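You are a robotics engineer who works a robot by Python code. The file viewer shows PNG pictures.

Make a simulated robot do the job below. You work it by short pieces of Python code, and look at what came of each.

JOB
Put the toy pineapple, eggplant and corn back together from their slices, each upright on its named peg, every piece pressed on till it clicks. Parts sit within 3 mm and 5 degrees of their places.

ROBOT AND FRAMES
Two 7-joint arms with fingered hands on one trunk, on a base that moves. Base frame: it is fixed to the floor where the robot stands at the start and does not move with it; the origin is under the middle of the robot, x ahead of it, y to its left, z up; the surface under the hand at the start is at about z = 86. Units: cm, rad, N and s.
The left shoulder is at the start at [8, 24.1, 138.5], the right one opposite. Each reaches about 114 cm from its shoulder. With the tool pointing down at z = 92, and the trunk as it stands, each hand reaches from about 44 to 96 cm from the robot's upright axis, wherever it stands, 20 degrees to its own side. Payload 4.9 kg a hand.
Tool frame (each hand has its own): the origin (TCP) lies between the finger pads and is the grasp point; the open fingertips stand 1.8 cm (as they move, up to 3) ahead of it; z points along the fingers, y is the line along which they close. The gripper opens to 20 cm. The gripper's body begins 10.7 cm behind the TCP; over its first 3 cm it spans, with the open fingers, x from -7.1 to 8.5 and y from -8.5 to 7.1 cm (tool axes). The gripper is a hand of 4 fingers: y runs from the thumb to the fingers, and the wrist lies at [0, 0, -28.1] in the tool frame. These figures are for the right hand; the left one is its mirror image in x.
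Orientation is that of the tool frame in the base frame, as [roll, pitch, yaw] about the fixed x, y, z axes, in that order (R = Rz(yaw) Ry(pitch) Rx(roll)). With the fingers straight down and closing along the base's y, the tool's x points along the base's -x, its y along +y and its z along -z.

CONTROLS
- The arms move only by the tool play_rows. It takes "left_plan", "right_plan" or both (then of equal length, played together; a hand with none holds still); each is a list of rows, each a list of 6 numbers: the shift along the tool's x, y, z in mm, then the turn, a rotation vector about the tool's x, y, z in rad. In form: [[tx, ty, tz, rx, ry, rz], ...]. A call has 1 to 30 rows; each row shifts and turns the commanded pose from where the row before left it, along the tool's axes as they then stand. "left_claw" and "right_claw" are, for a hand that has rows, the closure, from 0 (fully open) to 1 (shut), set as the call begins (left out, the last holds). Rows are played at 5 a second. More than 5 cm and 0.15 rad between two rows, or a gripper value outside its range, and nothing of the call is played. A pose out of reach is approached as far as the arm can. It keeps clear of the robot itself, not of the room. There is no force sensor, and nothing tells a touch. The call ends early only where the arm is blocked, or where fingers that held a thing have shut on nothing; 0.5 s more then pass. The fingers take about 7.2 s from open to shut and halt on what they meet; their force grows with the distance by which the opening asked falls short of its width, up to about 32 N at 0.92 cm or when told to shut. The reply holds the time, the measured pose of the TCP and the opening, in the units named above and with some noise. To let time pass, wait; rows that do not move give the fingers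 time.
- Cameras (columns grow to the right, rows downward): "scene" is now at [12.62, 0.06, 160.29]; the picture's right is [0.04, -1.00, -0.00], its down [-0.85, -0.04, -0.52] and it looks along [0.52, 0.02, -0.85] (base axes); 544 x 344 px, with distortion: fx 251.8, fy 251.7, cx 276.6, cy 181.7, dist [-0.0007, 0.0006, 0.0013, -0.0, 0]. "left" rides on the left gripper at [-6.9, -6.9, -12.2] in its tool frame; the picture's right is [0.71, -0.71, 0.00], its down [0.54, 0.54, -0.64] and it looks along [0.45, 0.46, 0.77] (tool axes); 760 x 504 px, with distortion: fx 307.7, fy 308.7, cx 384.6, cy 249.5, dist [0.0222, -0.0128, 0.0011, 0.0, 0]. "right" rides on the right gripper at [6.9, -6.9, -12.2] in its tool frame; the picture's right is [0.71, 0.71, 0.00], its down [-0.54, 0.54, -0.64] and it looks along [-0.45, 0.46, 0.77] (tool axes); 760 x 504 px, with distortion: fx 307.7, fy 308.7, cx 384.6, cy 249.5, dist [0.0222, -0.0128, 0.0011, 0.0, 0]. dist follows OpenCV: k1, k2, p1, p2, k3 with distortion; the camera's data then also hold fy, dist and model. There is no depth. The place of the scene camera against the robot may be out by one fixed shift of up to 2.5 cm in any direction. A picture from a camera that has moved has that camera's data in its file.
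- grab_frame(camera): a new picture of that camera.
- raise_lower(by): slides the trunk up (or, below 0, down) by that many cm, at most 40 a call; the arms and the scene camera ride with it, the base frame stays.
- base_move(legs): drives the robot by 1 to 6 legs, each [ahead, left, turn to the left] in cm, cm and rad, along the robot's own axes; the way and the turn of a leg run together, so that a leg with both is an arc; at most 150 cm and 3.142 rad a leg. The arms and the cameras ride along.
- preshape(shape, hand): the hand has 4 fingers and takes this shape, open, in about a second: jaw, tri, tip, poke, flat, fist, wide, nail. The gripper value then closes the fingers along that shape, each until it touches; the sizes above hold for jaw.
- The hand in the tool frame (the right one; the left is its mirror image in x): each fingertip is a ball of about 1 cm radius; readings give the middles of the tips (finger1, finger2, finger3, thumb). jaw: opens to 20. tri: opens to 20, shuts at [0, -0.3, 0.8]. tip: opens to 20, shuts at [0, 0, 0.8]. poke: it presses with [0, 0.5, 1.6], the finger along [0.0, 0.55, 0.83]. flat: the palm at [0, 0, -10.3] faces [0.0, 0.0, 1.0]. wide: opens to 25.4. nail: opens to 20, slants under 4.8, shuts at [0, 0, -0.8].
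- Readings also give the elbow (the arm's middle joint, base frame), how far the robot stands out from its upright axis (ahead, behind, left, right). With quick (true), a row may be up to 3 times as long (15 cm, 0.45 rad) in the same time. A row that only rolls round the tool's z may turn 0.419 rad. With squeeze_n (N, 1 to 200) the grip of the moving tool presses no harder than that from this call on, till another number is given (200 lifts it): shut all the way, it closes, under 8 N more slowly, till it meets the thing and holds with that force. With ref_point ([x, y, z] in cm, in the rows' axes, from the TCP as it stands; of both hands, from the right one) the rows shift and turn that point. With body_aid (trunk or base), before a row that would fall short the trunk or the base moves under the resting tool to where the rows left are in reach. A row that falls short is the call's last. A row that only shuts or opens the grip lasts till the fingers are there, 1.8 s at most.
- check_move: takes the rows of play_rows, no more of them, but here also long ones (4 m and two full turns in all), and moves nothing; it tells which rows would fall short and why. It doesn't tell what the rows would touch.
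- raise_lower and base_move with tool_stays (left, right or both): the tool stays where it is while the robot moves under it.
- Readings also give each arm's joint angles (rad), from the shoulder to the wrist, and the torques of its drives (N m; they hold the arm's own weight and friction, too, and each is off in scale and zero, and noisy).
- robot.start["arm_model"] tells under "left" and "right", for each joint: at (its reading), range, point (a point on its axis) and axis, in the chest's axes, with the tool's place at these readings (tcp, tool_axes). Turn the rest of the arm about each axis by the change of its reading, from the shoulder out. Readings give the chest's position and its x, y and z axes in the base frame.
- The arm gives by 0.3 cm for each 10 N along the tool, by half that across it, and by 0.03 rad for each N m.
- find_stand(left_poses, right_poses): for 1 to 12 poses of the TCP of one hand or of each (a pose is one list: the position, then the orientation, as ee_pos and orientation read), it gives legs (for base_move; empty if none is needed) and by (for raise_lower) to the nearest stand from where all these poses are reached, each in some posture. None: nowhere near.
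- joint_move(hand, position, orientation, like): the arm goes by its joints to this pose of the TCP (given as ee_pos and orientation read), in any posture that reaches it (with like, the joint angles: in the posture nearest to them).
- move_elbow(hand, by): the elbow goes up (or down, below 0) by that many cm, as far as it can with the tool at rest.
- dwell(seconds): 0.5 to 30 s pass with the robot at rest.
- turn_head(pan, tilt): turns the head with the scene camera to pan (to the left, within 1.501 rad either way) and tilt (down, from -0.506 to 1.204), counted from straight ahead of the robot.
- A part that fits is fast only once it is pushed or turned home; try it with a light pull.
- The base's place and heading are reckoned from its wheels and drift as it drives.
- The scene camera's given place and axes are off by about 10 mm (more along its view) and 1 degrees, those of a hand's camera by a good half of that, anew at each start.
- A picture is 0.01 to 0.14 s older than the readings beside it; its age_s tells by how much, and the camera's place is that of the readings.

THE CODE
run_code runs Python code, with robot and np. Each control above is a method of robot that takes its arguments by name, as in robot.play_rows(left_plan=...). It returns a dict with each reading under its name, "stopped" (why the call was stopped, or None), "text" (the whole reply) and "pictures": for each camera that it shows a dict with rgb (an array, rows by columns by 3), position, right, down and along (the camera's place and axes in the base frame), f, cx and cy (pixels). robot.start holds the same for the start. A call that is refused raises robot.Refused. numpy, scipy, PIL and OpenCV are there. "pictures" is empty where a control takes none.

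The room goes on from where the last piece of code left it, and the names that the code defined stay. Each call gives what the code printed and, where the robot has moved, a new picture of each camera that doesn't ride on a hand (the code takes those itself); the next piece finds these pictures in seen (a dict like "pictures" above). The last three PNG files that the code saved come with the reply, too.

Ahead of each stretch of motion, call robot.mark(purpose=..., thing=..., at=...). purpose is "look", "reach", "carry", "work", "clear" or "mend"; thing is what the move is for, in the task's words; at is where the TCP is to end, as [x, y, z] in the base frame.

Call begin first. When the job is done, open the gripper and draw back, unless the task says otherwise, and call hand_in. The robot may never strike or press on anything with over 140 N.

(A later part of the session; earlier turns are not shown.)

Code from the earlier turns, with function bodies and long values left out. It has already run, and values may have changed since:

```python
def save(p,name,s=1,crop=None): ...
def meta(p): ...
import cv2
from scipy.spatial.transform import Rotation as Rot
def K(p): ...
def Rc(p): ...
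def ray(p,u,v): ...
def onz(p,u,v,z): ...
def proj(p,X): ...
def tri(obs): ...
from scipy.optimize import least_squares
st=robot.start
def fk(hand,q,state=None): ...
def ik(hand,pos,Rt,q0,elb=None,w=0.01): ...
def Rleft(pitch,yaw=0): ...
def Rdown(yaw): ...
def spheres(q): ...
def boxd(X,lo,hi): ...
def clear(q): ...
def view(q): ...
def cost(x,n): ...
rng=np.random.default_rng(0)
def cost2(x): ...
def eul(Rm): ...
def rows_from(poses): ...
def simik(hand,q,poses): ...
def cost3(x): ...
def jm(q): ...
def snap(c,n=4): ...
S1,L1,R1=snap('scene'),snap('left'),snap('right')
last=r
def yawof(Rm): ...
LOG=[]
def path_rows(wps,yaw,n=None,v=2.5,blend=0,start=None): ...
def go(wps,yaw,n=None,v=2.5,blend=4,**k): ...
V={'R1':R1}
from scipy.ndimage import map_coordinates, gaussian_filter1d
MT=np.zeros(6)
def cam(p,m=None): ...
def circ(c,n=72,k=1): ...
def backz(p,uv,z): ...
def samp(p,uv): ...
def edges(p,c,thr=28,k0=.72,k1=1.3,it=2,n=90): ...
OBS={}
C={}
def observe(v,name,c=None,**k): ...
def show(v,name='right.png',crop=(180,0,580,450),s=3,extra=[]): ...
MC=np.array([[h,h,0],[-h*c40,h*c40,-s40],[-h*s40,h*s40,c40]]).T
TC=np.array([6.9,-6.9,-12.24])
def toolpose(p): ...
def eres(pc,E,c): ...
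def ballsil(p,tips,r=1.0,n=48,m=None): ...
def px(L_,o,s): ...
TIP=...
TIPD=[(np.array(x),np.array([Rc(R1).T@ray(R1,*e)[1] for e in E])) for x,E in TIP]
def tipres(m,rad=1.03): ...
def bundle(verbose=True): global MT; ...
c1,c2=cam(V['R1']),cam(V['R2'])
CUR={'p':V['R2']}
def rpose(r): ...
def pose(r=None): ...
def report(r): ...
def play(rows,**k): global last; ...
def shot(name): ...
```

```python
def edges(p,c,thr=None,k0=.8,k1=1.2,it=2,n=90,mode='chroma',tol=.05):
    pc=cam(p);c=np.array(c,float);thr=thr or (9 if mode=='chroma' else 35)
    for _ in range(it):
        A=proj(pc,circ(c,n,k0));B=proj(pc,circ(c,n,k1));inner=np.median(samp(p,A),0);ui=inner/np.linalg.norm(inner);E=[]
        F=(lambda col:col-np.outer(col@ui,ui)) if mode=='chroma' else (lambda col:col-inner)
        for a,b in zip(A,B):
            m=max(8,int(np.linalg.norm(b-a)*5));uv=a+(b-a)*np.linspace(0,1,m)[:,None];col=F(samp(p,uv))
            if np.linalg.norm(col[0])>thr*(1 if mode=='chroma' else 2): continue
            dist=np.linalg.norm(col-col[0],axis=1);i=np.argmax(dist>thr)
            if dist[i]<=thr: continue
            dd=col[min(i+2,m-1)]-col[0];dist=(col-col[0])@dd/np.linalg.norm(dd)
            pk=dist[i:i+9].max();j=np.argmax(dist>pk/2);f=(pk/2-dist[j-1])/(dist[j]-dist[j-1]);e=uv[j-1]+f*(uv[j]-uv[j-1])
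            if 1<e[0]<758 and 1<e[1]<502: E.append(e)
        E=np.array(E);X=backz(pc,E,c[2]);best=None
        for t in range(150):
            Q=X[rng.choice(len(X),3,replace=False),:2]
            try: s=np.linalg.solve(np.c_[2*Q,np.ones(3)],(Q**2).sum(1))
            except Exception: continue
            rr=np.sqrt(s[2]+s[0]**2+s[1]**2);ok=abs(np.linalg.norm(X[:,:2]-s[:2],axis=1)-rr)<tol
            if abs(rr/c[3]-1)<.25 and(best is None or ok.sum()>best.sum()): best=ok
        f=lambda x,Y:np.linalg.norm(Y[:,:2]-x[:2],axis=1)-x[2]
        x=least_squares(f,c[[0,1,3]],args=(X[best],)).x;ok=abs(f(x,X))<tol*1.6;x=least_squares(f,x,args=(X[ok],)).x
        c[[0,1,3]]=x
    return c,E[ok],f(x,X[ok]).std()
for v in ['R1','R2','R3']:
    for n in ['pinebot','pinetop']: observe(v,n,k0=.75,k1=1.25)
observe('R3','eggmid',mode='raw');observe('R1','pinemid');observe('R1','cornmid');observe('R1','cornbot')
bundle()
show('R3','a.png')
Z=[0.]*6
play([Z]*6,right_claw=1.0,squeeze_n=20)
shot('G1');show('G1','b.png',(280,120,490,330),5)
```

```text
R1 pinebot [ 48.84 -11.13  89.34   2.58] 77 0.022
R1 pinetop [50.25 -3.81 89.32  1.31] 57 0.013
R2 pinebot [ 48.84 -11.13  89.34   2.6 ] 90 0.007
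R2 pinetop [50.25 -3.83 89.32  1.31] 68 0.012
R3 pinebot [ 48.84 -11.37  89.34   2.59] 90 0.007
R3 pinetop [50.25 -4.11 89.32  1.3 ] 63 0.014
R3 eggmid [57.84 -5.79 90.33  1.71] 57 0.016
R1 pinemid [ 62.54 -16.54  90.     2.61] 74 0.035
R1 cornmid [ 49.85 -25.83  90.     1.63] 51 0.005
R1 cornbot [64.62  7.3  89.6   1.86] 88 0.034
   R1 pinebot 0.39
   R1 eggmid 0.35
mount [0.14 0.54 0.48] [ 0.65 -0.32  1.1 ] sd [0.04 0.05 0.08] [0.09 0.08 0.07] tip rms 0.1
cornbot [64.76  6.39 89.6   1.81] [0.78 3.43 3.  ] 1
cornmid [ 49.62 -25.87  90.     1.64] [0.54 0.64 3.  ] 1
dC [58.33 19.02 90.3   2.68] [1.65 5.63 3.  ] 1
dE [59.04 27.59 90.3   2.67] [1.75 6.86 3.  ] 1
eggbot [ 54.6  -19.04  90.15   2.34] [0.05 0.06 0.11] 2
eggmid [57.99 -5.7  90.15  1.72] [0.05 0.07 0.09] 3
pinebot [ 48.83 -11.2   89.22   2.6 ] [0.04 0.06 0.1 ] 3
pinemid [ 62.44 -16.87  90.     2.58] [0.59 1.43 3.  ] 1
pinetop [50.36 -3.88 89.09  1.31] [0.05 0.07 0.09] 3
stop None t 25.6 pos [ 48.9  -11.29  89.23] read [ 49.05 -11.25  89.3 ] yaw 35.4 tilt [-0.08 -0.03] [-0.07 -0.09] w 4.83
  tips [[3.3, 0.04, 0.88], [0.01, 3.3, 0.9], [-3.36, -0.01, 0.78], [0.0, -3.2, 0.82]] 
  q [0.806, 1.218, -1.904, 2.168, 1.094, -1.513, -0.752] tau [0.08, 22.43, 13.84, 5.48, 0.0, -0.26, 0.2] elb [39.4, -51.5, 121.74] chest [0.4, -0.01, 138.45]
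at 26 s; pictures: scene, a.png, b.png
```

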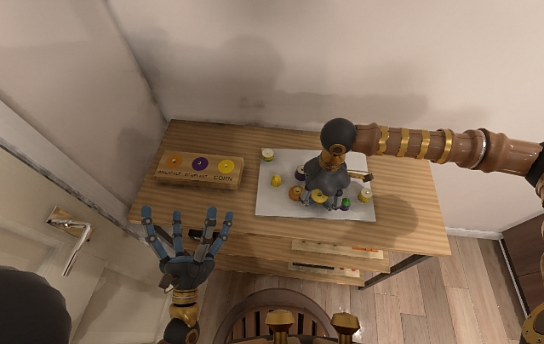

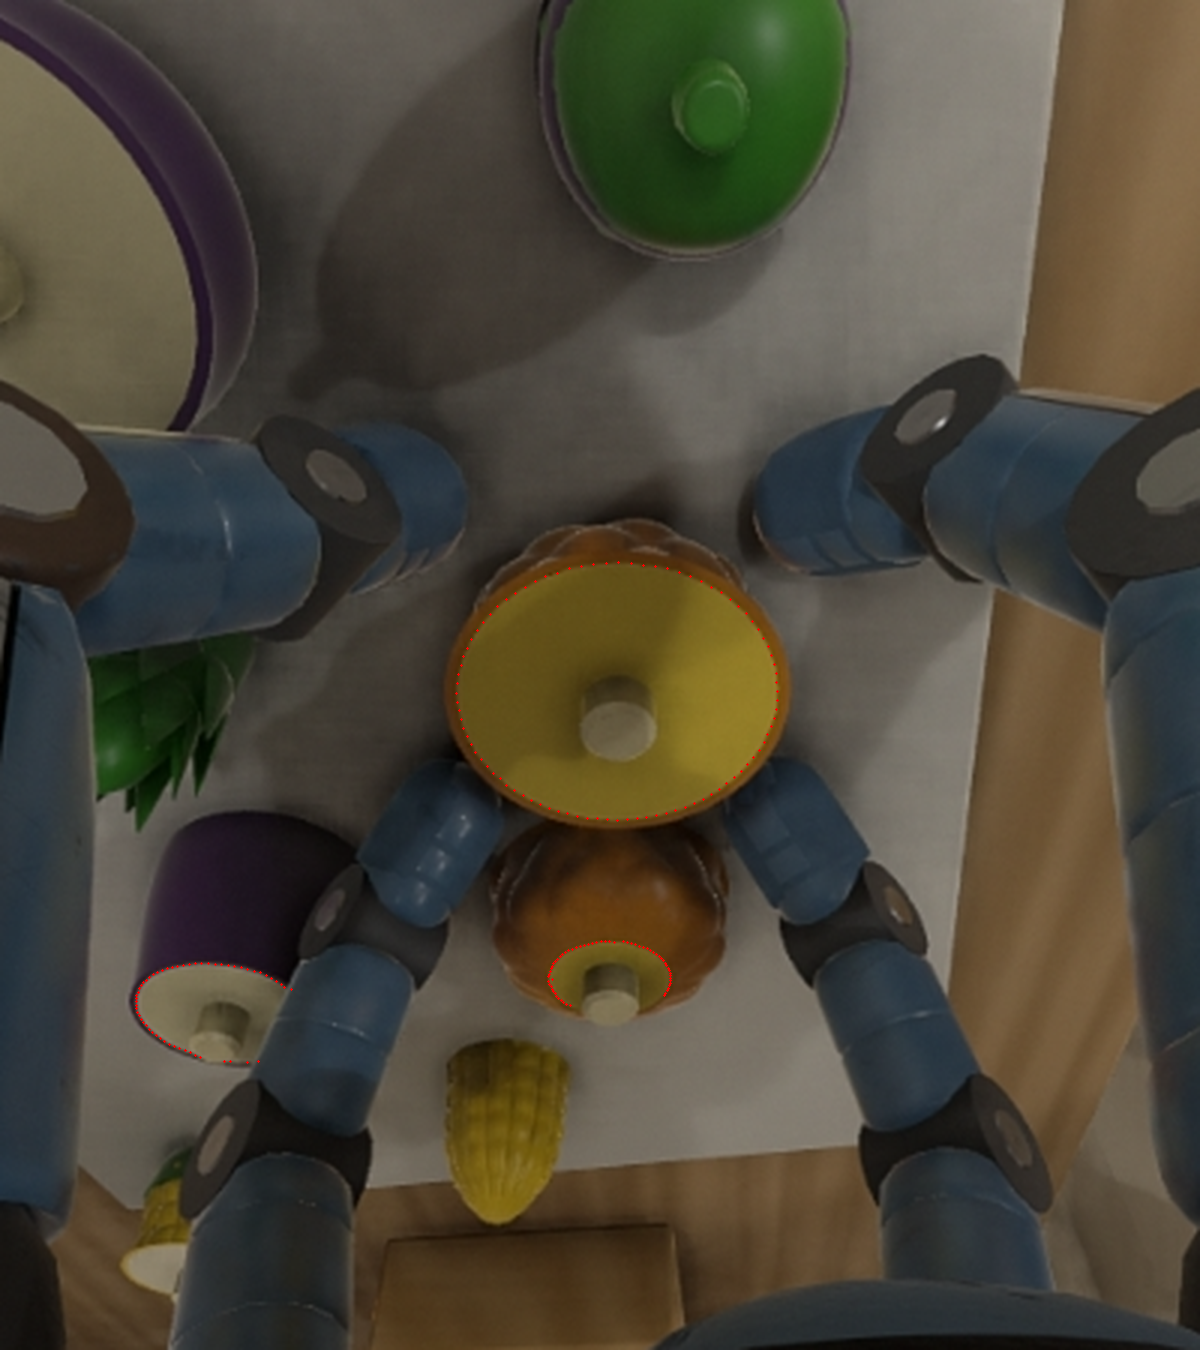

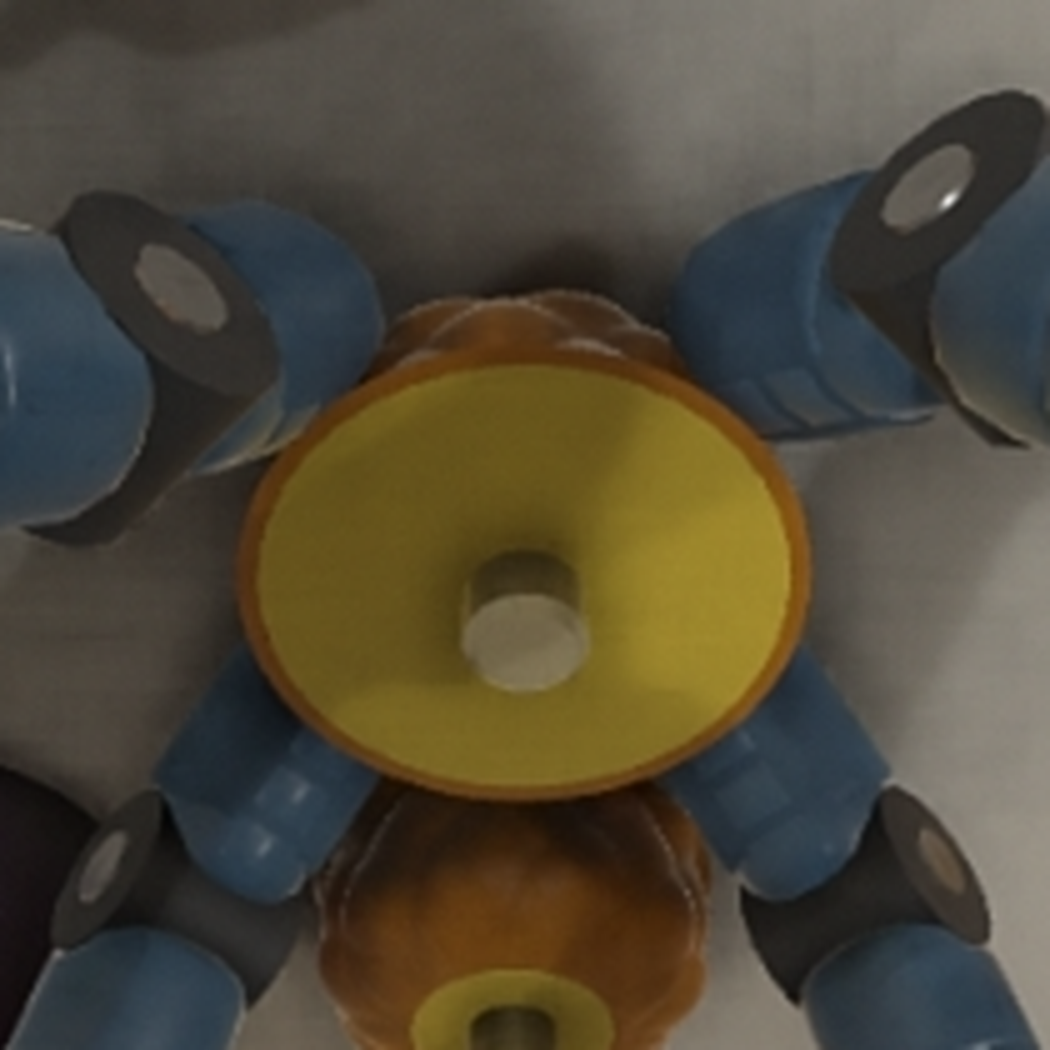

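```python
from scipy.sparse import lil_matrix
def nrm(E): 
    x=cv2.undistortPoints(np.array(E,float).reshape(-1,1,2),K(R1),np.array(R1['dist'],float))[:,0];return np.c_[x,np.ones(len(x))]
def rv(w): return cv2.Rodrigues(np.array(w,float))[0]
def basepose(p):
    if 'bp' not in p:
        t,Rm=toolpose(p);t2,R2=rpose(p['r']) if 'r' in p else p['pose']
        p['bp']=((t+t2)/2,Rot.from_matrix([Rm,R2]).mean().as_matrix())
    return p['bp']
def tpose(p,d=None):
    t,Rm=basepose(p);d=p.get('d',np.zeros(6)) if d is None else d
    return t+d[:3],rv(d[3:])@Rm
def camoR(p,m,d=None):
    t,Rm=tpose(p,d);return t+Rm@(TC+MC@m[:3]),Rm@MC@rv(m[3:6])
def cam(p,m=None):
    o,Rm=camoR(p,MT if m is None else m);q=dict(p);q['position']=o;q['right'],q['down'],q['along']=Rm.T;return q
def cres(o,Rm,N,c):
    D=N@Rm.T;s=(c[2]-o[2])/D[:,2];X=o[:2]+D[:,:2]*s[:,None]-c[:2];rho=np.linalg.norm(X,axis=1);u=X/rho[:,None]
    g=np.c_[u,-(u*D[:,:2]).sum(1)/D[:,2]]*s[:,None];g=g@Rm
    return (rho-c[3])/np.linalg.norm(g[:,:2],axis=1)*308
LINK=[]
def bundle(verbose=True,only=None):
    global MT
    names=sorted({n for v,n in OBS});vs=sorted({v for v,n in OBS});nn=len(names)
    ni={n:6+4*i for i,n in enumerate(names)};vi={v:6+4*nn+6*i for i,v in enumerate(vs)}
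    x=np.r_[MT,np.concatenate([C[n] for n in names]),np.concatenate([V[v].get('d',np.zeros(6)) for v in vs])];x0=x.copy()
    blocks=[(np.arange(6),lambda y:np.r_[y[:3]/.5,y[3:]/.01,tipres(y)/.15],None)]
    for n in names: blocks.append((np.array([ni[n]+2]),lambda y,z=C[n][2]:(y-z)/3,None))
    for v in vs: blocks.append((vi[v]+np.arange(6),lambda y:np.r_[y[:3]/.05,y[3:]/.0017],None))
    for ns,fn in LINK:
        if all(n in ni for n in ns): blocks.append((np.concatenate([ni[n]+np.arange(4) for n in ns]),fn,None))
    for (v,n),E in OBS.items():
        blocks.append((np.r_[np.arange(6),vi[v]+np.arange(6),ni[n]+np.arange(4)],lambda y,N=nrm(E),p=V[v]:cres(*camoR(p,y[:6],y[6:12]),N,y[12:])/1.0,(v,n)))
    for it in range(5):
        H=np.zeros((len(x),len(x)));g=np.zeros(len(x))
        for idx,fn,tag in blocks:
            y=x[idx];r0=fn(y);J=np.array([(fn(y+1e-5*e)-r0)/1e-5 for e in np.eye(len(y))]).T
            w=1/np.sqrt(1+(r0/.5)**2) if tag else np.ones(len(r0))
            H[np.ix_(idx,idx)]+=J.T@(J*w[:,None]);g[idx]+=J.T@(r0*w)
            if it==4 and tag and np.sqrt((r0**2).mean())>.35: print('  res',tag,np.sqrt((r0**2).mean()).round(2))
        x=x-np.linalg.solve(H,g)
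    sd=np.sqrt(np.diag(np.linalg.inv(H)));MT=x[:6]
    print('mount',MT[:3],np.degrees(MT[3:]),'sd',sd[:3],np.degrees(sd[3:6]),'tip rms',tipres(MT).std().round(3))
    for v in vs: V[v]['d']=x[vi[v]:vi[v]+6]
    print('view corr',{v:V[v]['d'][:3].round(2).tolist() for v in list(V)[-4:] if v in vi})
    for n in names:
        C[n]=x[ni[n]:ni[n]+4]
        if verbose and (only is None or n in only): print(n,C[n],sd[ni[n]:ni[n]+3],sum(m==n for v,m in OBS))
def held(v,r,z0=0.,**k):
    p=V[v];t,Rm=tpose(p);c,E,sd=edges(p,[t[0],t[1],t[2]+z0,r],tol=.08,**k);N=nrm(E);p['heldE']=E
    o=TC+MC@MT[:3];Rk=MC@rv(MT[3:])
    def f(x):
        Q=rv([x[3],x[4],0]).T;return cres(Q@(o-x[:3]),Q@Rk,N,np.array([0,0,0,r]))
    s=least_squares(f,[0,0,-z0,0,0],loss='soft_l1',f_scale=.3);x=s.x;ax=rv([x[3],x[4],0])[:,2]
    print('held',v,'centre(tool)',x[:3],'axis(tool,deg)',np.degrees(ax[:2]),'| world',t+Rm@x[:3],np.degrees((Rm@ax)[:2]),len(E),s.fun.std().round(2))
    return x[:3],ax
observe('R1','cornbot',mode='raw');observe('R1','pinemid',mode='raw',thr=20);observe('R1','pinebot',mode='raw',thr=20)
bundle()
held('R3',C['pinebot'][3]);held('G1',C['pinebot'][3])
```

```text
R1 cornbot [64.8   6.4  89.6   1.95] 88 0.019
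R1 pinemid [ 62.48 -16.97  90.     2.55] 90 0.019
R1 pinebot [ 48.88 -11.16  89.22   2.62] 90 0.016
mount [-0.03  0.26  0.42] [-0.2   0.24  0.31] sd [0.06 0.07 0.09] [0.17 0.16 0.16] tip rms 0.039
view corr {'R1': [-0.0, 0.01, 0.01], 'R2': [0.05, -0.06, -0.01], 'R3': [-0.05, 0.05, -0.01]}
cornbot [64.58  7.06 89.6   1.99] [0.78 3.52 3.  ] 1
cornmid [ 49.9  -25.93  90.     1.63] [0.51 0.67 3.  ] 1
dC [58.13 19.87 90.3   2.76] [1.62 5.85 3.  ] 1
dE [58.78 28.86 90.3   2.76] [1.71 7.15 3.  ] 1
eggbot [ 54.74 -18.97  90.1    2.34] [0.06 0.08 0.13] 2
eggmid [57.89 -5.65 90.33  1.72] [0.07 0.11 0.12] 3
pinebot [ 48.87 -11.24  89.3    2.61] [0.05 0.1  0.13] 3
pinemid [ 62.57 -16.74  90.     2.57] [0.61 1.47 3.  ] 1
pinetop [50.28 -4.   89.31  1.31] [0.06 0.12 0.13] 3
held R3 centre(tool) [ 0.11  0.   -0.06] axis(tool,deg) [-0.12 -0.1 ] | world [ 48.87 -11.25  89.31] [ 0.02 -0.11] 90 0.12
held G1 centre(tool) [-0.07  0.11 -0.17] axis(tool,deg) [-0.16 -0.36] | world [ 48.96 -11.14  89.43] [ 0.27 -0.27] 90 0.09
at 26 s; pictures: none, as the robot has not moved
```

```python
CMD=list(basepose(CUR['p']))
def pose(r=None): return CMD[0].copy(),CMD[1].copy()
def report(r):
    p,Rm=basepose(CUR['p'])
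    print('stop',r['stopped'],'t',r['clock'],'pos',p,'meas-cmd',p-CMD[0],'yaw %.1f'%yawof(Rm),'tilt',np.degrees(Rm[:2,2]),'w',r['right_grip_width'])
    print('  tips',r['right_fingertips'],'\n  q',r['right_joint angles'],'tau',r['right_joint torques'],'elb',r['right_elbow'],'chest',r['chest position'])
def play(rows,**k):
    global last
    last=robot.play_rows(right_plan=rows,**k)
    for w in rows: CMD[0]=CMD[0]+CMD[1]@np.array(w[:3])/10;CMD[1]=CMD[1]@rv(w[3:])
    CUR['p']=snap('right',1);CUR['p']['r']={k:v for k,v in last.items() if k!='pictures'};LOG.append((CUR['p']['r'],pose(),basepose(CUR['p'])));report(last)
    if last['stopped']: print(last['text'][:600]);raise RuntimeError('stopped')
    return last
def lview(name='left.png',crop=(230,150,470,310),s=6):
    p=snap('left',1);CUR['l']=p;save(p,name,s,crop);return p
robot.mark(purpose='carry',thing='pineapple bottom slice',at=[59.3,37.3,93])
p0=pose()[0]
go([[p0[0],p0[1],98.5],[58.3,23.5,97.5]],40,v=3.2,blend=4)
shot('R4');held('R4',C['pinebot'][3])
C['dP']=np.array([59.4,37.5,90.3,2.76])
for n in ['dC','dP']: observe('R4',n,k0=.65,k1=1.35)
show('R4');lview()
```

```text
stop None t 30.3 pos [58.35 23.56 97.48] meas-cmd [ 0.05  0.06 -0.02] yaw 39.7 tilt [0.03 0.13] w 4.8
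  tips [[3.3, 0.04, 0.88], [0.01, 3.3, 0.9], [-3.36, -0.01, 0.78], [0.02, -3.34, 0.79]] 
  q [-0.058, 1.306, -1.541, 1.44, 1.302, -1.564, -0.768] tau [1.1, 32.87, 15.45, 3.7, -0.08, -0.12, 0.14] elb [51.06, -17.33, 127.01] chest [0.34, 0.24, 138.6]
held R4 centre(tool) [-0.06  0.1  -0.18] axis(tool,deg) [-0.22 -0.06] | world [58.33 23.67 97.65] [0.24 0.23] 81 0.22
R4 dC [58.2  19.96 90.3   2.71] 90 0.012
R4 dP [59.49 37.84 90.3   2.77] 90 0.017
at 30 s; pictures: scene, right.png, left.png
```

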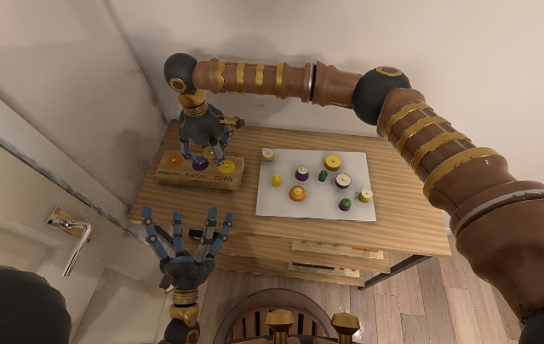

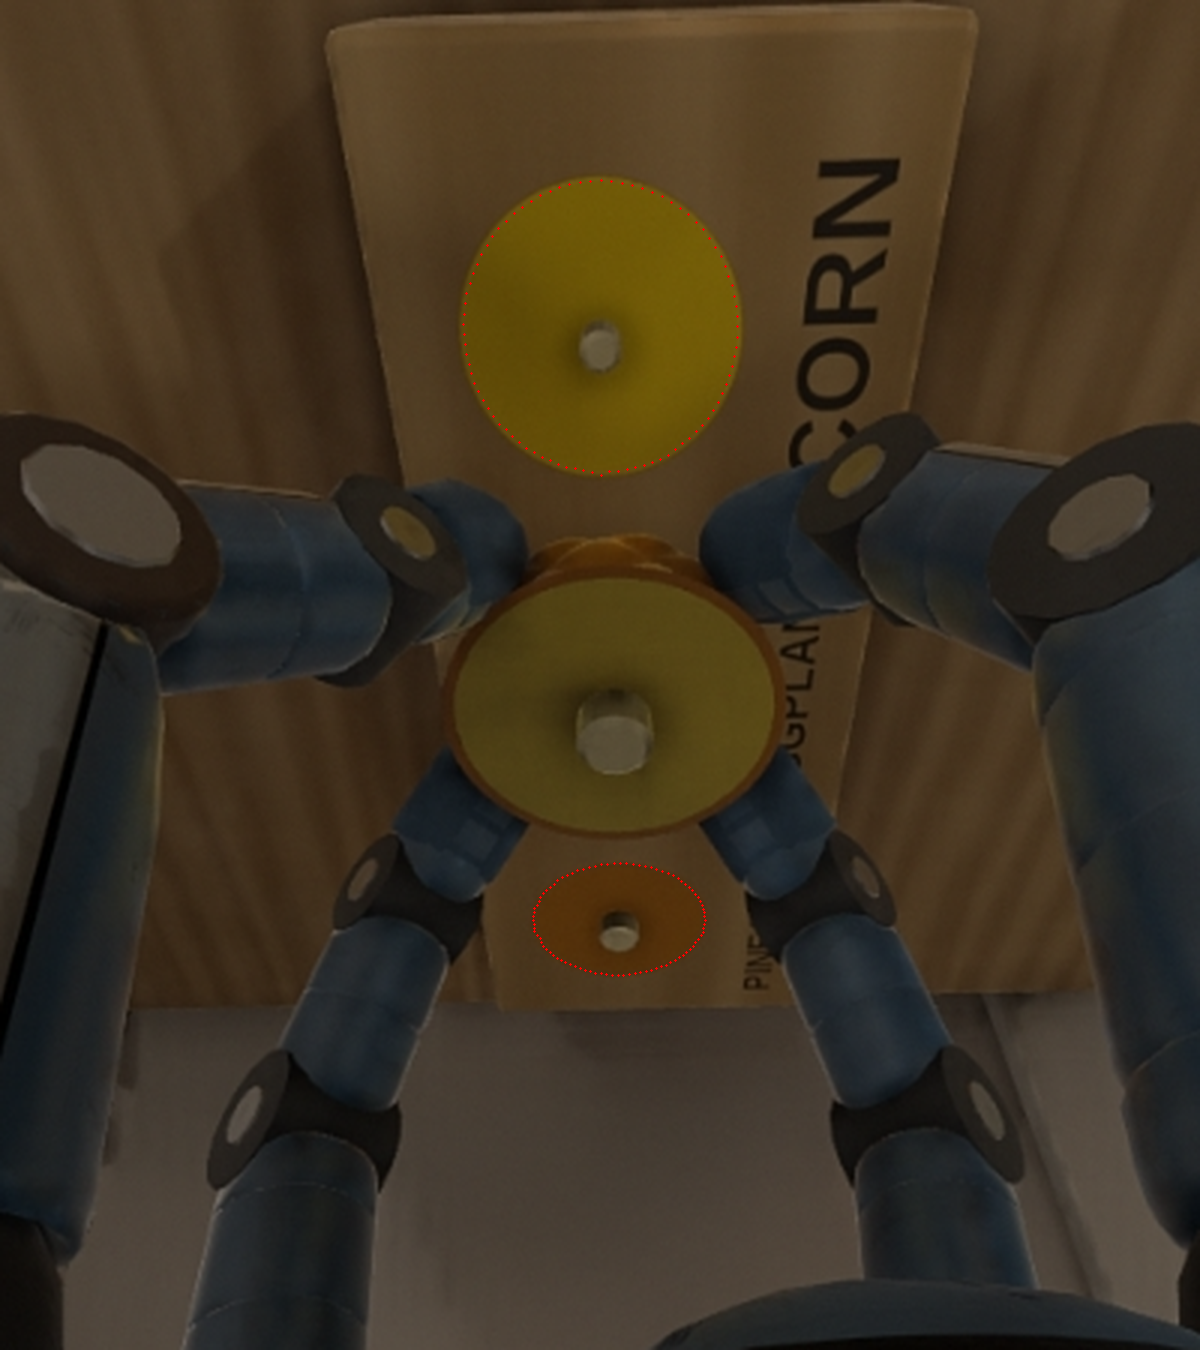

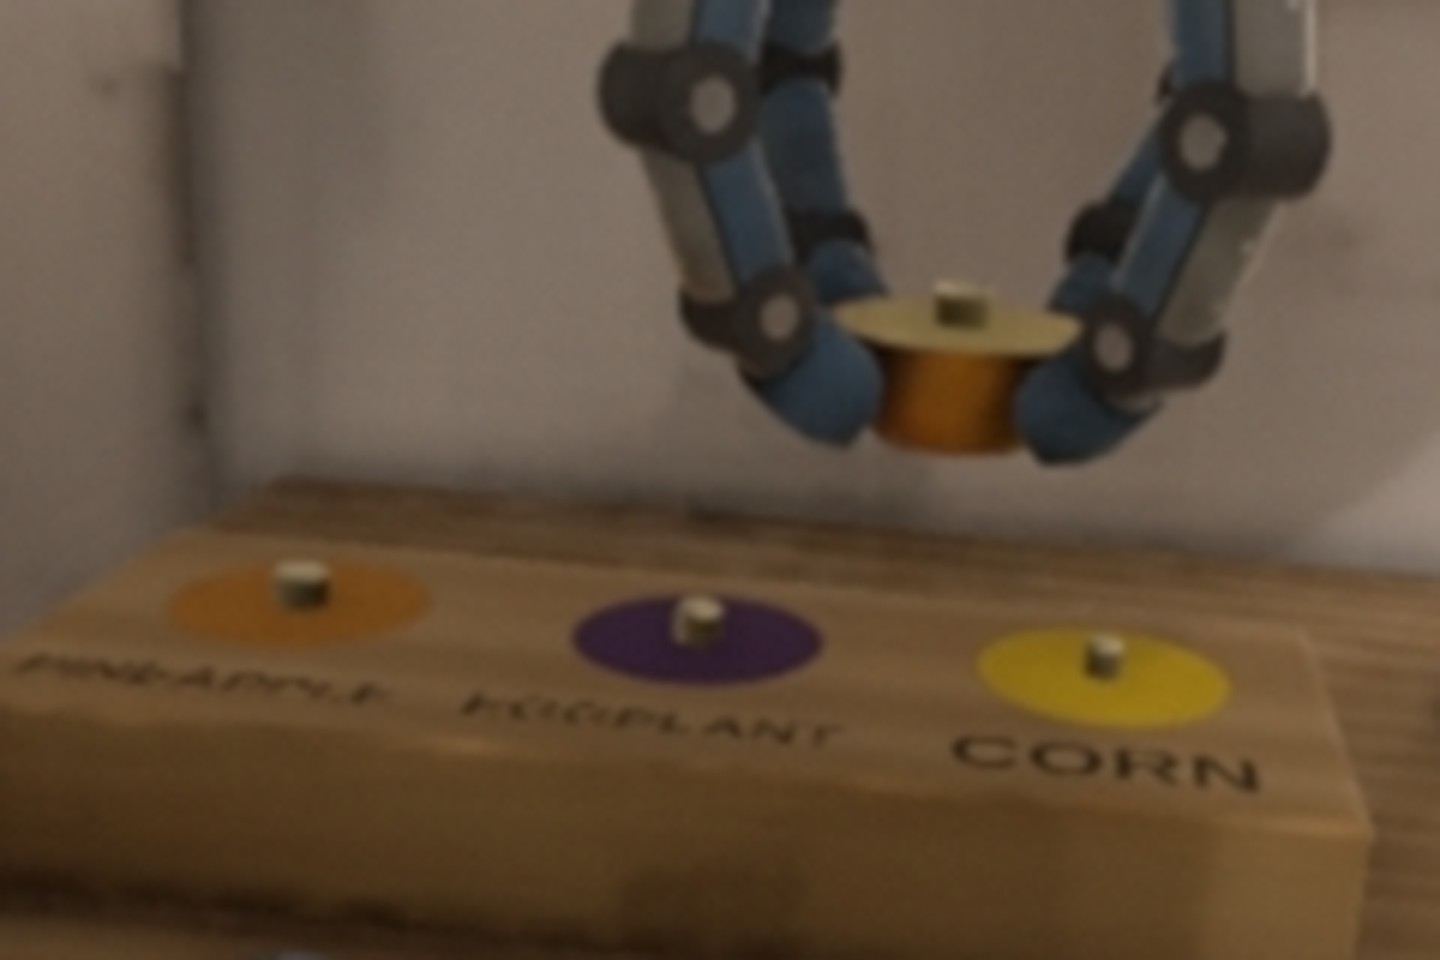

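```python
LINK.append((['dC','dE','dP'],lambda y:np.r_[(y[2]-y[6])/.01,(y[10]-y[6])/.01,((y[0:2]+y[8:10])/2-y[4:6])/.02]))
bundle(only=['dC','dE','dP','pinebot'])
hc,ax=held('R4',C['pinebot'][3])
def over(xy,hc,yaw=40):
    return np.array(xy[:2])-(Rdown(np.radians(yaw))@hc)[:2]
xy=over(C['dP'],hc);print(xy)
go([[xy[0],xy[1],96],[xy[0],xy[1],94.4]],40,v=2.2,blend=3)
shot('R5');hc,ax=held('R5',C['pinebot'][3])
for n in ['dE','dP']: observe('R5',n,k0=.75,k1=1.25)
show('R5',extra=[circ(C['dP'])]);lview()
```

```text
mount [-0.01  0.3   0.43] [-0.07  0.2   0.36] sd [0.05 0.06 0.09] [0.12 0.12 0.11] tip rms 0.04
view corr {'R2': [0.05, -0.05, -0.01], 'R3': [-0.06, 0.03, -0.01], 'R4': [0.0, 0.0, 0.02]}
dC [58.2  20.   90.14  2.73] [0.06 0.09 0.11] 2
dE [58.85 29.   90.14  2.76] [0.07 0.11 0.11] 1
dP [59.51 38.01 90.14  2.79] [0.08 0.15 0.11] 1
pinebot [ 48.87 -11.25  89.29   2.6 ] [0.05 0.09 0.13] 3
held R4 centre(tool) [-0.05  0.1  -0.19] axis(tool,deg) [-0.12 -0.14] | world [58.33 23.67 97.68] [0.21 0.09] 81 0.21
[59.54 37.9 ]
stop None t 32.7 pos [59.58 37.94 94.29] meas-cmd [ 0.04  0.04 -0.11] yaw 39.6 tilt [-0.08  0.12] w 4.8
  tips [[3.3, 0.04, 0.88], [0.01, 3.3, 0.9], [-3.36, -0.01, 0.78], [0.02, -3.34, 0.79]] 
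  q [-0.466, 1.319, -1.482, 0.843, 1.325, -1.466, -0.953] tau [1.45, 40.15, 11.08, 2.78, -0.17, -0.19, 0.18] elb [44.87, -0.84, 127.92] chest [0.32, 0.41, 138.55]
held R5 centre(tool) [-0.05  0.09 -0.19] axis(tool,deg) [ 0.04 -0.26] | world [59.56 38.04 94.48] [ 0.05 -0.11] 88 0.13
R5 dE [58.72 29.04 90.14  2.79] 44 0.003
R5 dP [59.48 38.29 90.14  1.84] 12 0.016
at 33 s; pictures: scene, right.png, left.png
```

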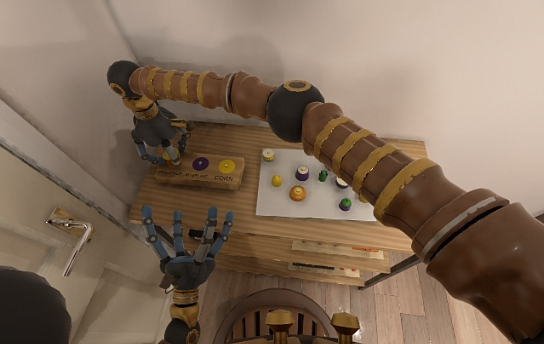

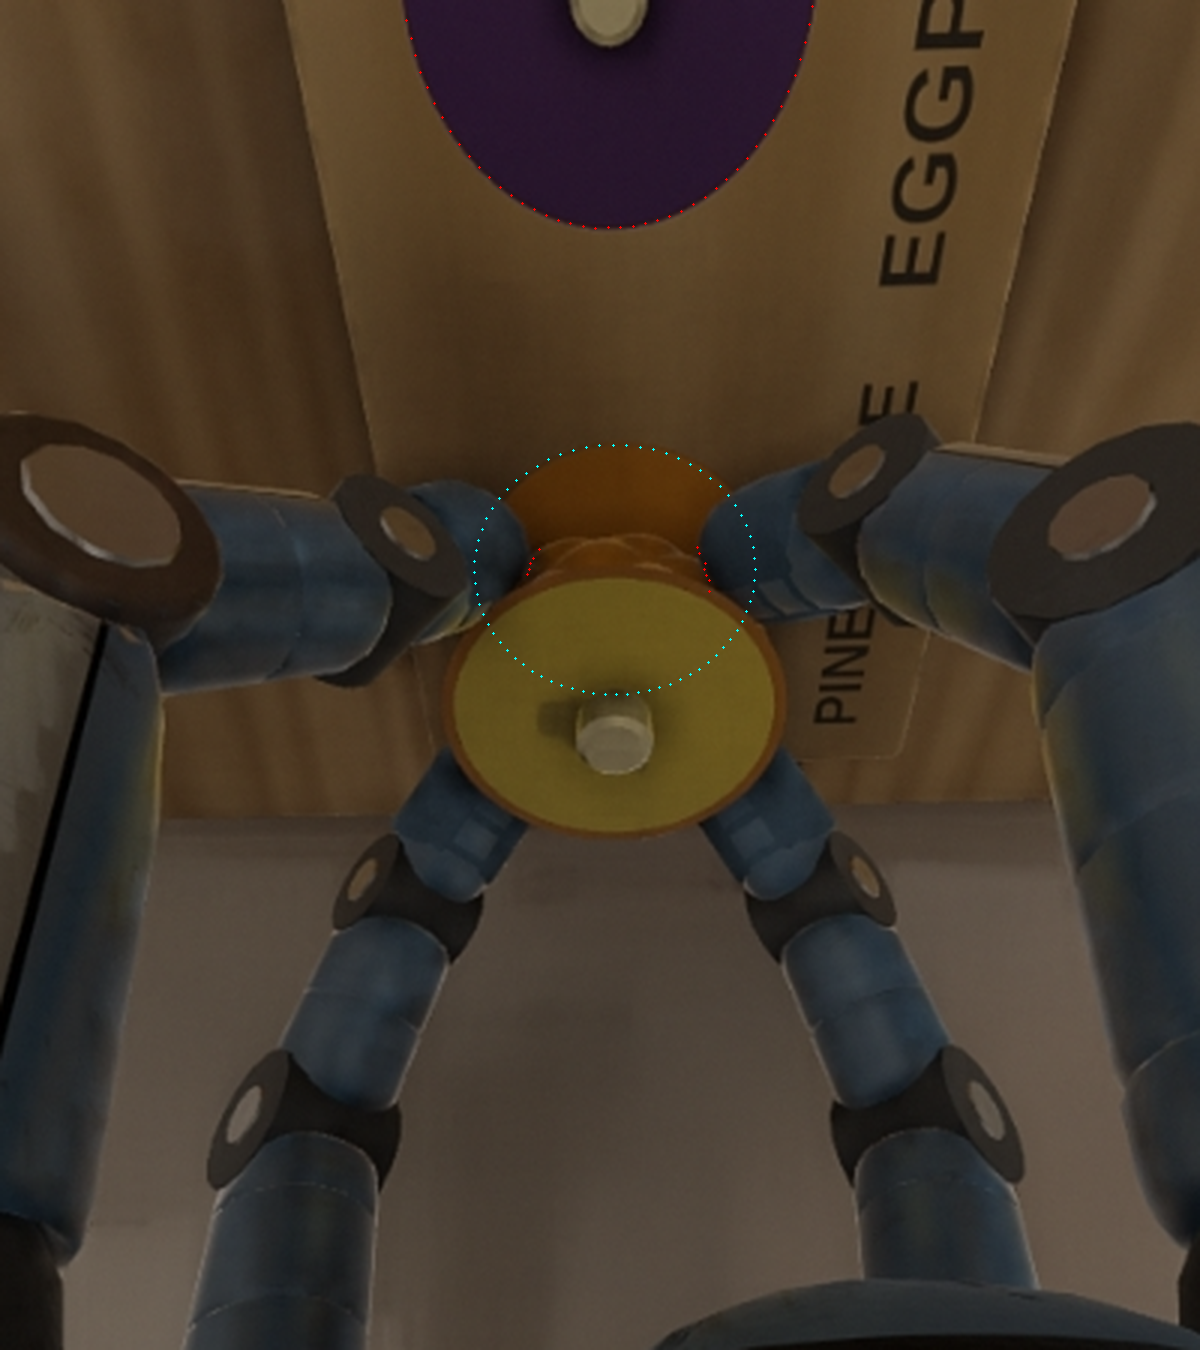

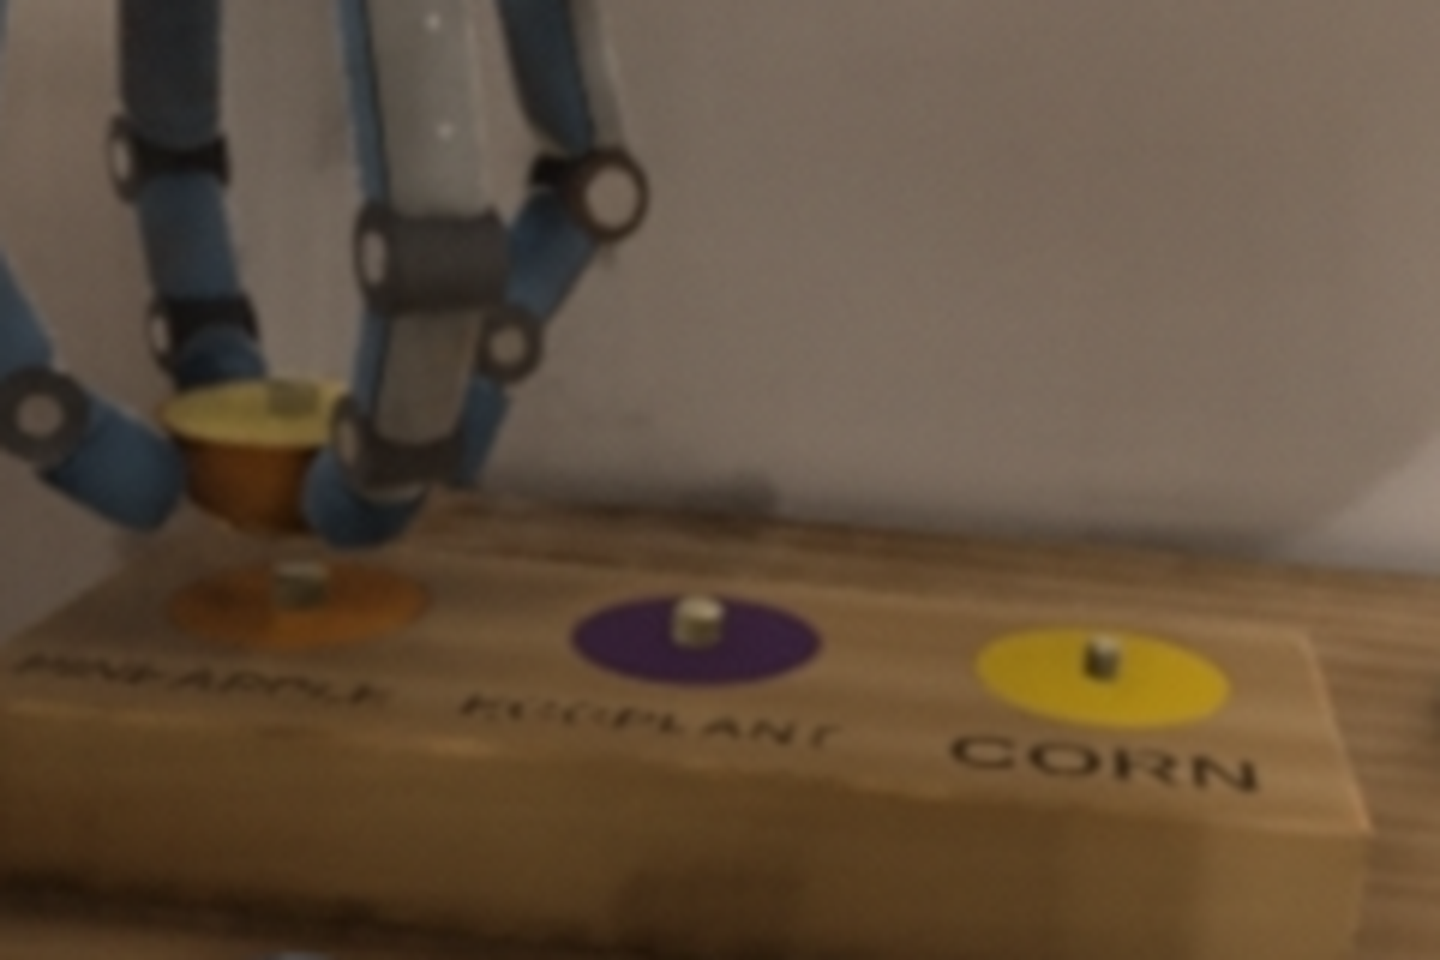

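```python
def arc(v,name,a0,a1,mode='chroma',thr=6,k0=.85,k1=1.15,n=40,c=None):
    p=V[v];pc=cam(p);c=C[name] if c is None else c;a=np.radians(np.linspace(a0,a1,n))
    P_=lambda k:proj(pc,np.c_[c[0]+k*c[3]*np.cos(a),c[1]+k*c[3]*np.sin(a),np.full(n,c[2])])
    E=[]
    for A,B in zip(P_(k0),P_(k1)):
        m=max(10,int(np.linalg.norm(B-A)*5));uv=A+(B-A)*np.linspace(0,1,m)[:,None];col=gaussian_filter1d(samp(p,uv),1.5,axis=0);inner=col[:6].mean(0);ui=inner/np.linalg.norm(inner)
        col=col-np.outer(col@ui,ui) if mode=='chroma' else col-inner
        dist=np.linalg.norm(col,axis=1);i=np.argmax(dist>thr)
        if i==0: continue
        dd=col[min(i+2,m-1)];dist=col@dd/np.linalg.norm(dd);pk=dist[i:i+10].max();j=np.argmax(dist>pk/2);f=(pk/2-dist[j-1])/(dist[j]-dist[j-1]);E.append(uv[j-1]+f*(uv[j]-uv[j-1]))
    E=np.array(E);rr=np.linalg.norm(backz(pc,E,c[2])[:,:2]-c[:2],axis=1)-c[3];t=np.arange(len(E));ok=abs(rr-np.median(rr))<.2
    ok=abs(rr-np.polyval(np.polyfit(t[ok],rr[ok],2),t))<.04
    OBS[v,name]=E[ok];print('arc',v,name,ok.sum(),rr[ok][::4])
def lat(p,uv_t,X,uv_h,dz):
    # sideways offset (cm, + = left) of the held feature from the upright through X
    a,b=proj(p,[X,np.array(X)+[0,0,dz]]);e=(np.array(uv_h)-np.array(uv_t));d=b-a
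    du=e[0]-d[0]*e[1]/d[1];s=(proj(p,[np.array(X)+[0,1,dz]])[0]-b)[0];return du/s,e[1]/d[1]*dz
arc('R5','dP',-135,-55);observe('R4','dC',thr=13)
bundle(only=['dC','dE','dP','pinebot']);hc,ax=held('R5',C['pinebot'][3])
print(lat(CUR['l'],px((300,585),(230,150),6),C['dP'][:3],px((293,397),(230,150),6),4.3))
```

```text
arc R5 dP 38 [ 0.07  0.07  0.05  0.03  0.02  0.   -0.02 -0.04 -0.05 -0.07]
R4 dC [58.22 20.02 90.14  2.77] 90 0.022
  res ('R4', 'dC') 0.38
mount [-0.03  0.28  0.44] [-0.13  0.28  0.29] sd [0.05 0.05 0.09] [0.1  0.11 0.1 ] tip rms 0.038
view corr {'R3': [-0.05, 0.04, -0.01], 'R4': [-0.05, 0.02, 0.0], 'R5': [0.04, -0.01, 0.01]}
dC [58.16 20.03 90.17  2.76] [0.05 0.07 0.1 ] 2
dE [58.79 29.03 90.17  2.78] [0.05 0.08 0.1 ] 2
dP [59.43 38.   90.17  2.79] [0.06 0.09 0.1 ] 2
pinebot [ 48.87 -11.25  89.29   2.6 ] [0.05 0.09 0.13] 3
held R5 centre(tool) [-0.06  0.1  -0.18] axis(tool,deg) [ 0.01 -0.2 ] | world [59.6  38.04 94.48] [ 0.05 -0.05] 88 0.13
(np.float64(-0.07804122881093974), np.float64(4.192195082247331))
at 33 s; pictures: none, as the robot has not moved
```

```python
robot.mark(purpose='work',thing='press pineapple bottom slice on its peg',at=[59.4,37.9,92.2])
p0=pose()[0];xy=p0[:2]+[-.17,-.02]
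go([[*xy,93.7],[*xy,92.1]],40,n=8,blend=.3)
shot('R6');held('R6',C['pinebot'][3]);observe('R6','dE')
show('R6',crop=(230,0,540,330));lview()
```

```text
stop None t 34.6 pos [59.46 37.88 92.3 ] meas-cmd [0.09 0.   0.2 ] yaw 39.6 tilt [0.06 0.05] w 4.81
  tips [[3.3, 0.04, 0.88], [0.0, 3.26, 0.66], [-3.36, -0.01, 0.78], [0.02, -3.34, 0.79]] 
  q [-0.476, 1.295, -1.482, 0.82, 1.307, -1.445, -0.96] tau [-1.51, 34.88, 9.77, 4.17, 0.63, -0.14, 0.24] elb [44.48, -0.35, 126.44] chest [0.28, 0.39, 138.56]
held R6 centre(tool) [-0.07  0.07 -0.2 ] axis(tool,deg) [ 0.07 -0.18] | world [59.47 37.99 92.51] [ 0.12 -0.14] 89 0.12
R6 dE [58.82 28.99 90.17  2.78] 45 0.004
at 35 s; pictures: scene, right.png, left.png
```

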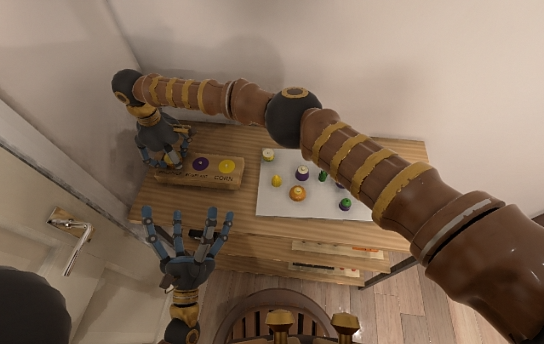

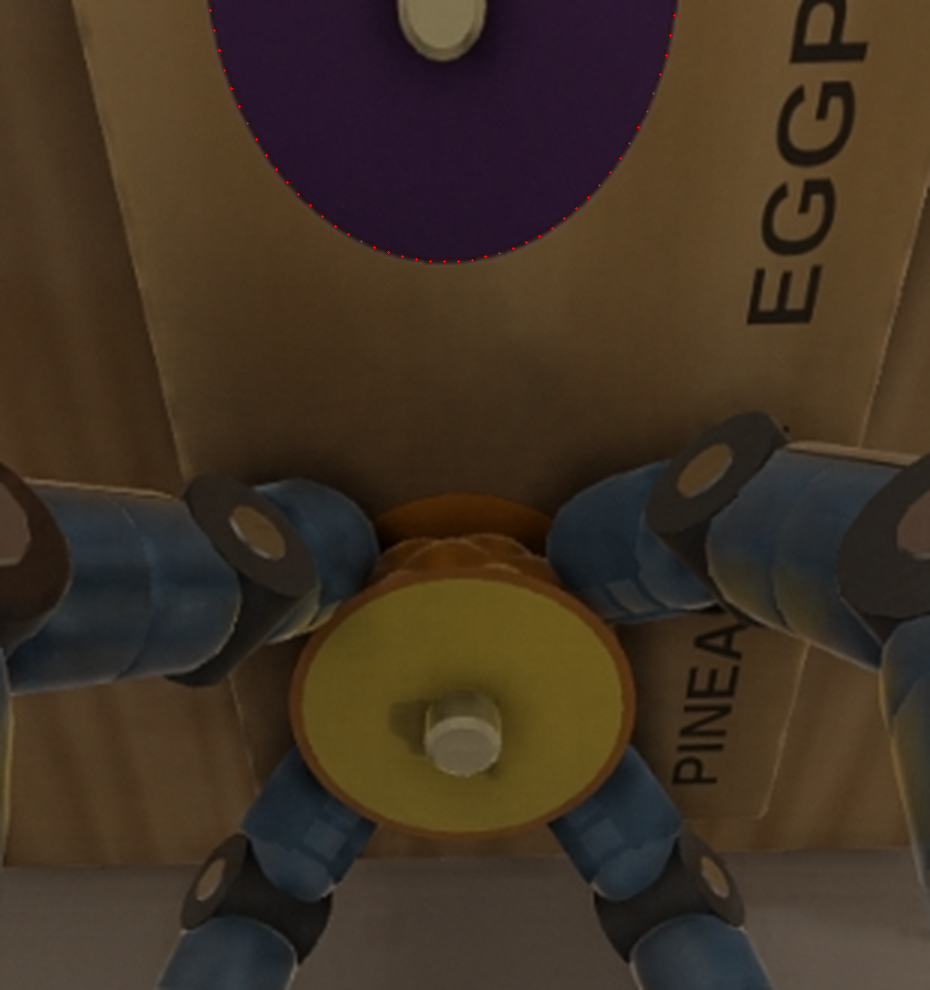

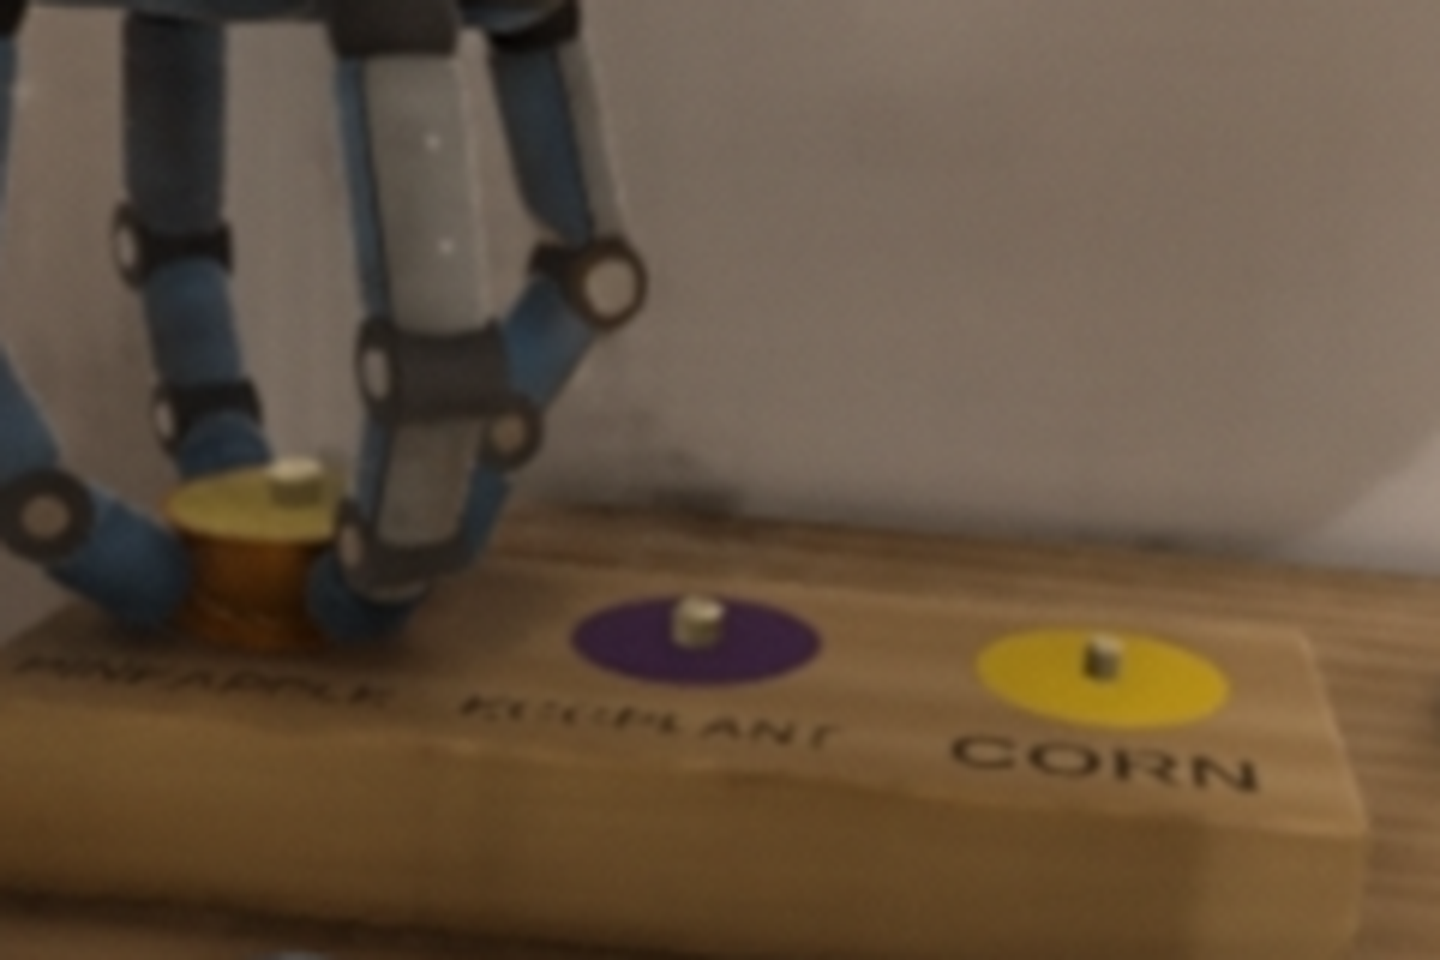

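```python
def shift(pa,pb,roi):
    u,v=np.meshgrid(np.arange(roi[0],roi[2]),np.arange(roi[1],roi[3]));uv=np.stack([u,v],-1).astype(float);A=samp(pa,uv)
    def f(x):
        B=samp(pb,uv+x[:2]);return (B*x[2]-A).ravel()
    best=min(([0.1,dv+.1,1.] for dv in range(-8,9)),key=lambda x:(f(np.array(x))**2).sum())
    return least_squares(f,best,diff_step=None,loss='soft_l1',f_scale=5).x[:2]
def dz(d,n=4,**k):
    return play(rows_from([(pose()[0]+[0,0,d*i/n],pose()[1]) for i in range(n+1)]),**k)
La=CUR['l']
dz(-.6,4)
shot('R7');held('R7',C['pinebot'][3]);observe('R7','dE')
Lb=lview();print(shift(La,Lb,(262,224,284,243)),shift(La,Lb,(322,245,440,275)))
show('R7',crop=(230,0,540,330))
```

```text
stop None t 35.6 pos [59.38 37.92 92.26] meas-cmd [0.02 0.04 0.76] yaw 39.6 tilt [0.14 0.13] w 4.89
  tips [[3.28, 0.04, 0.62], [0.0, 3.26, 0.66], [-3.34, -0.06, 0.7], [0.02, -3.34, 0.79]] 
  q [-0.478, 1.293, -1.48, 0.815, 1.304, -1.442, -0.963] tau [-1.83, 26.33, 6.82, 1.85, 0.45, 0.07, 0.01] elb [44.48, -0.35, 126.44] chest [0.16, 0.31, 138.62]
held R7 centre(tool) [-0.07  0.07 -0.28] axis(tool,deg) [ 0.24 -0.08] | world [59.39 38.01 92.53] [ 0.01 -0.09] 90 0.11
R7 dE [58.75 29.02 90.17  2.79] 45 0.004
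[ 0.07 -0.11] [-0.07 -0.09]
at 36 s; pictures: scene, left.png, right.png
```

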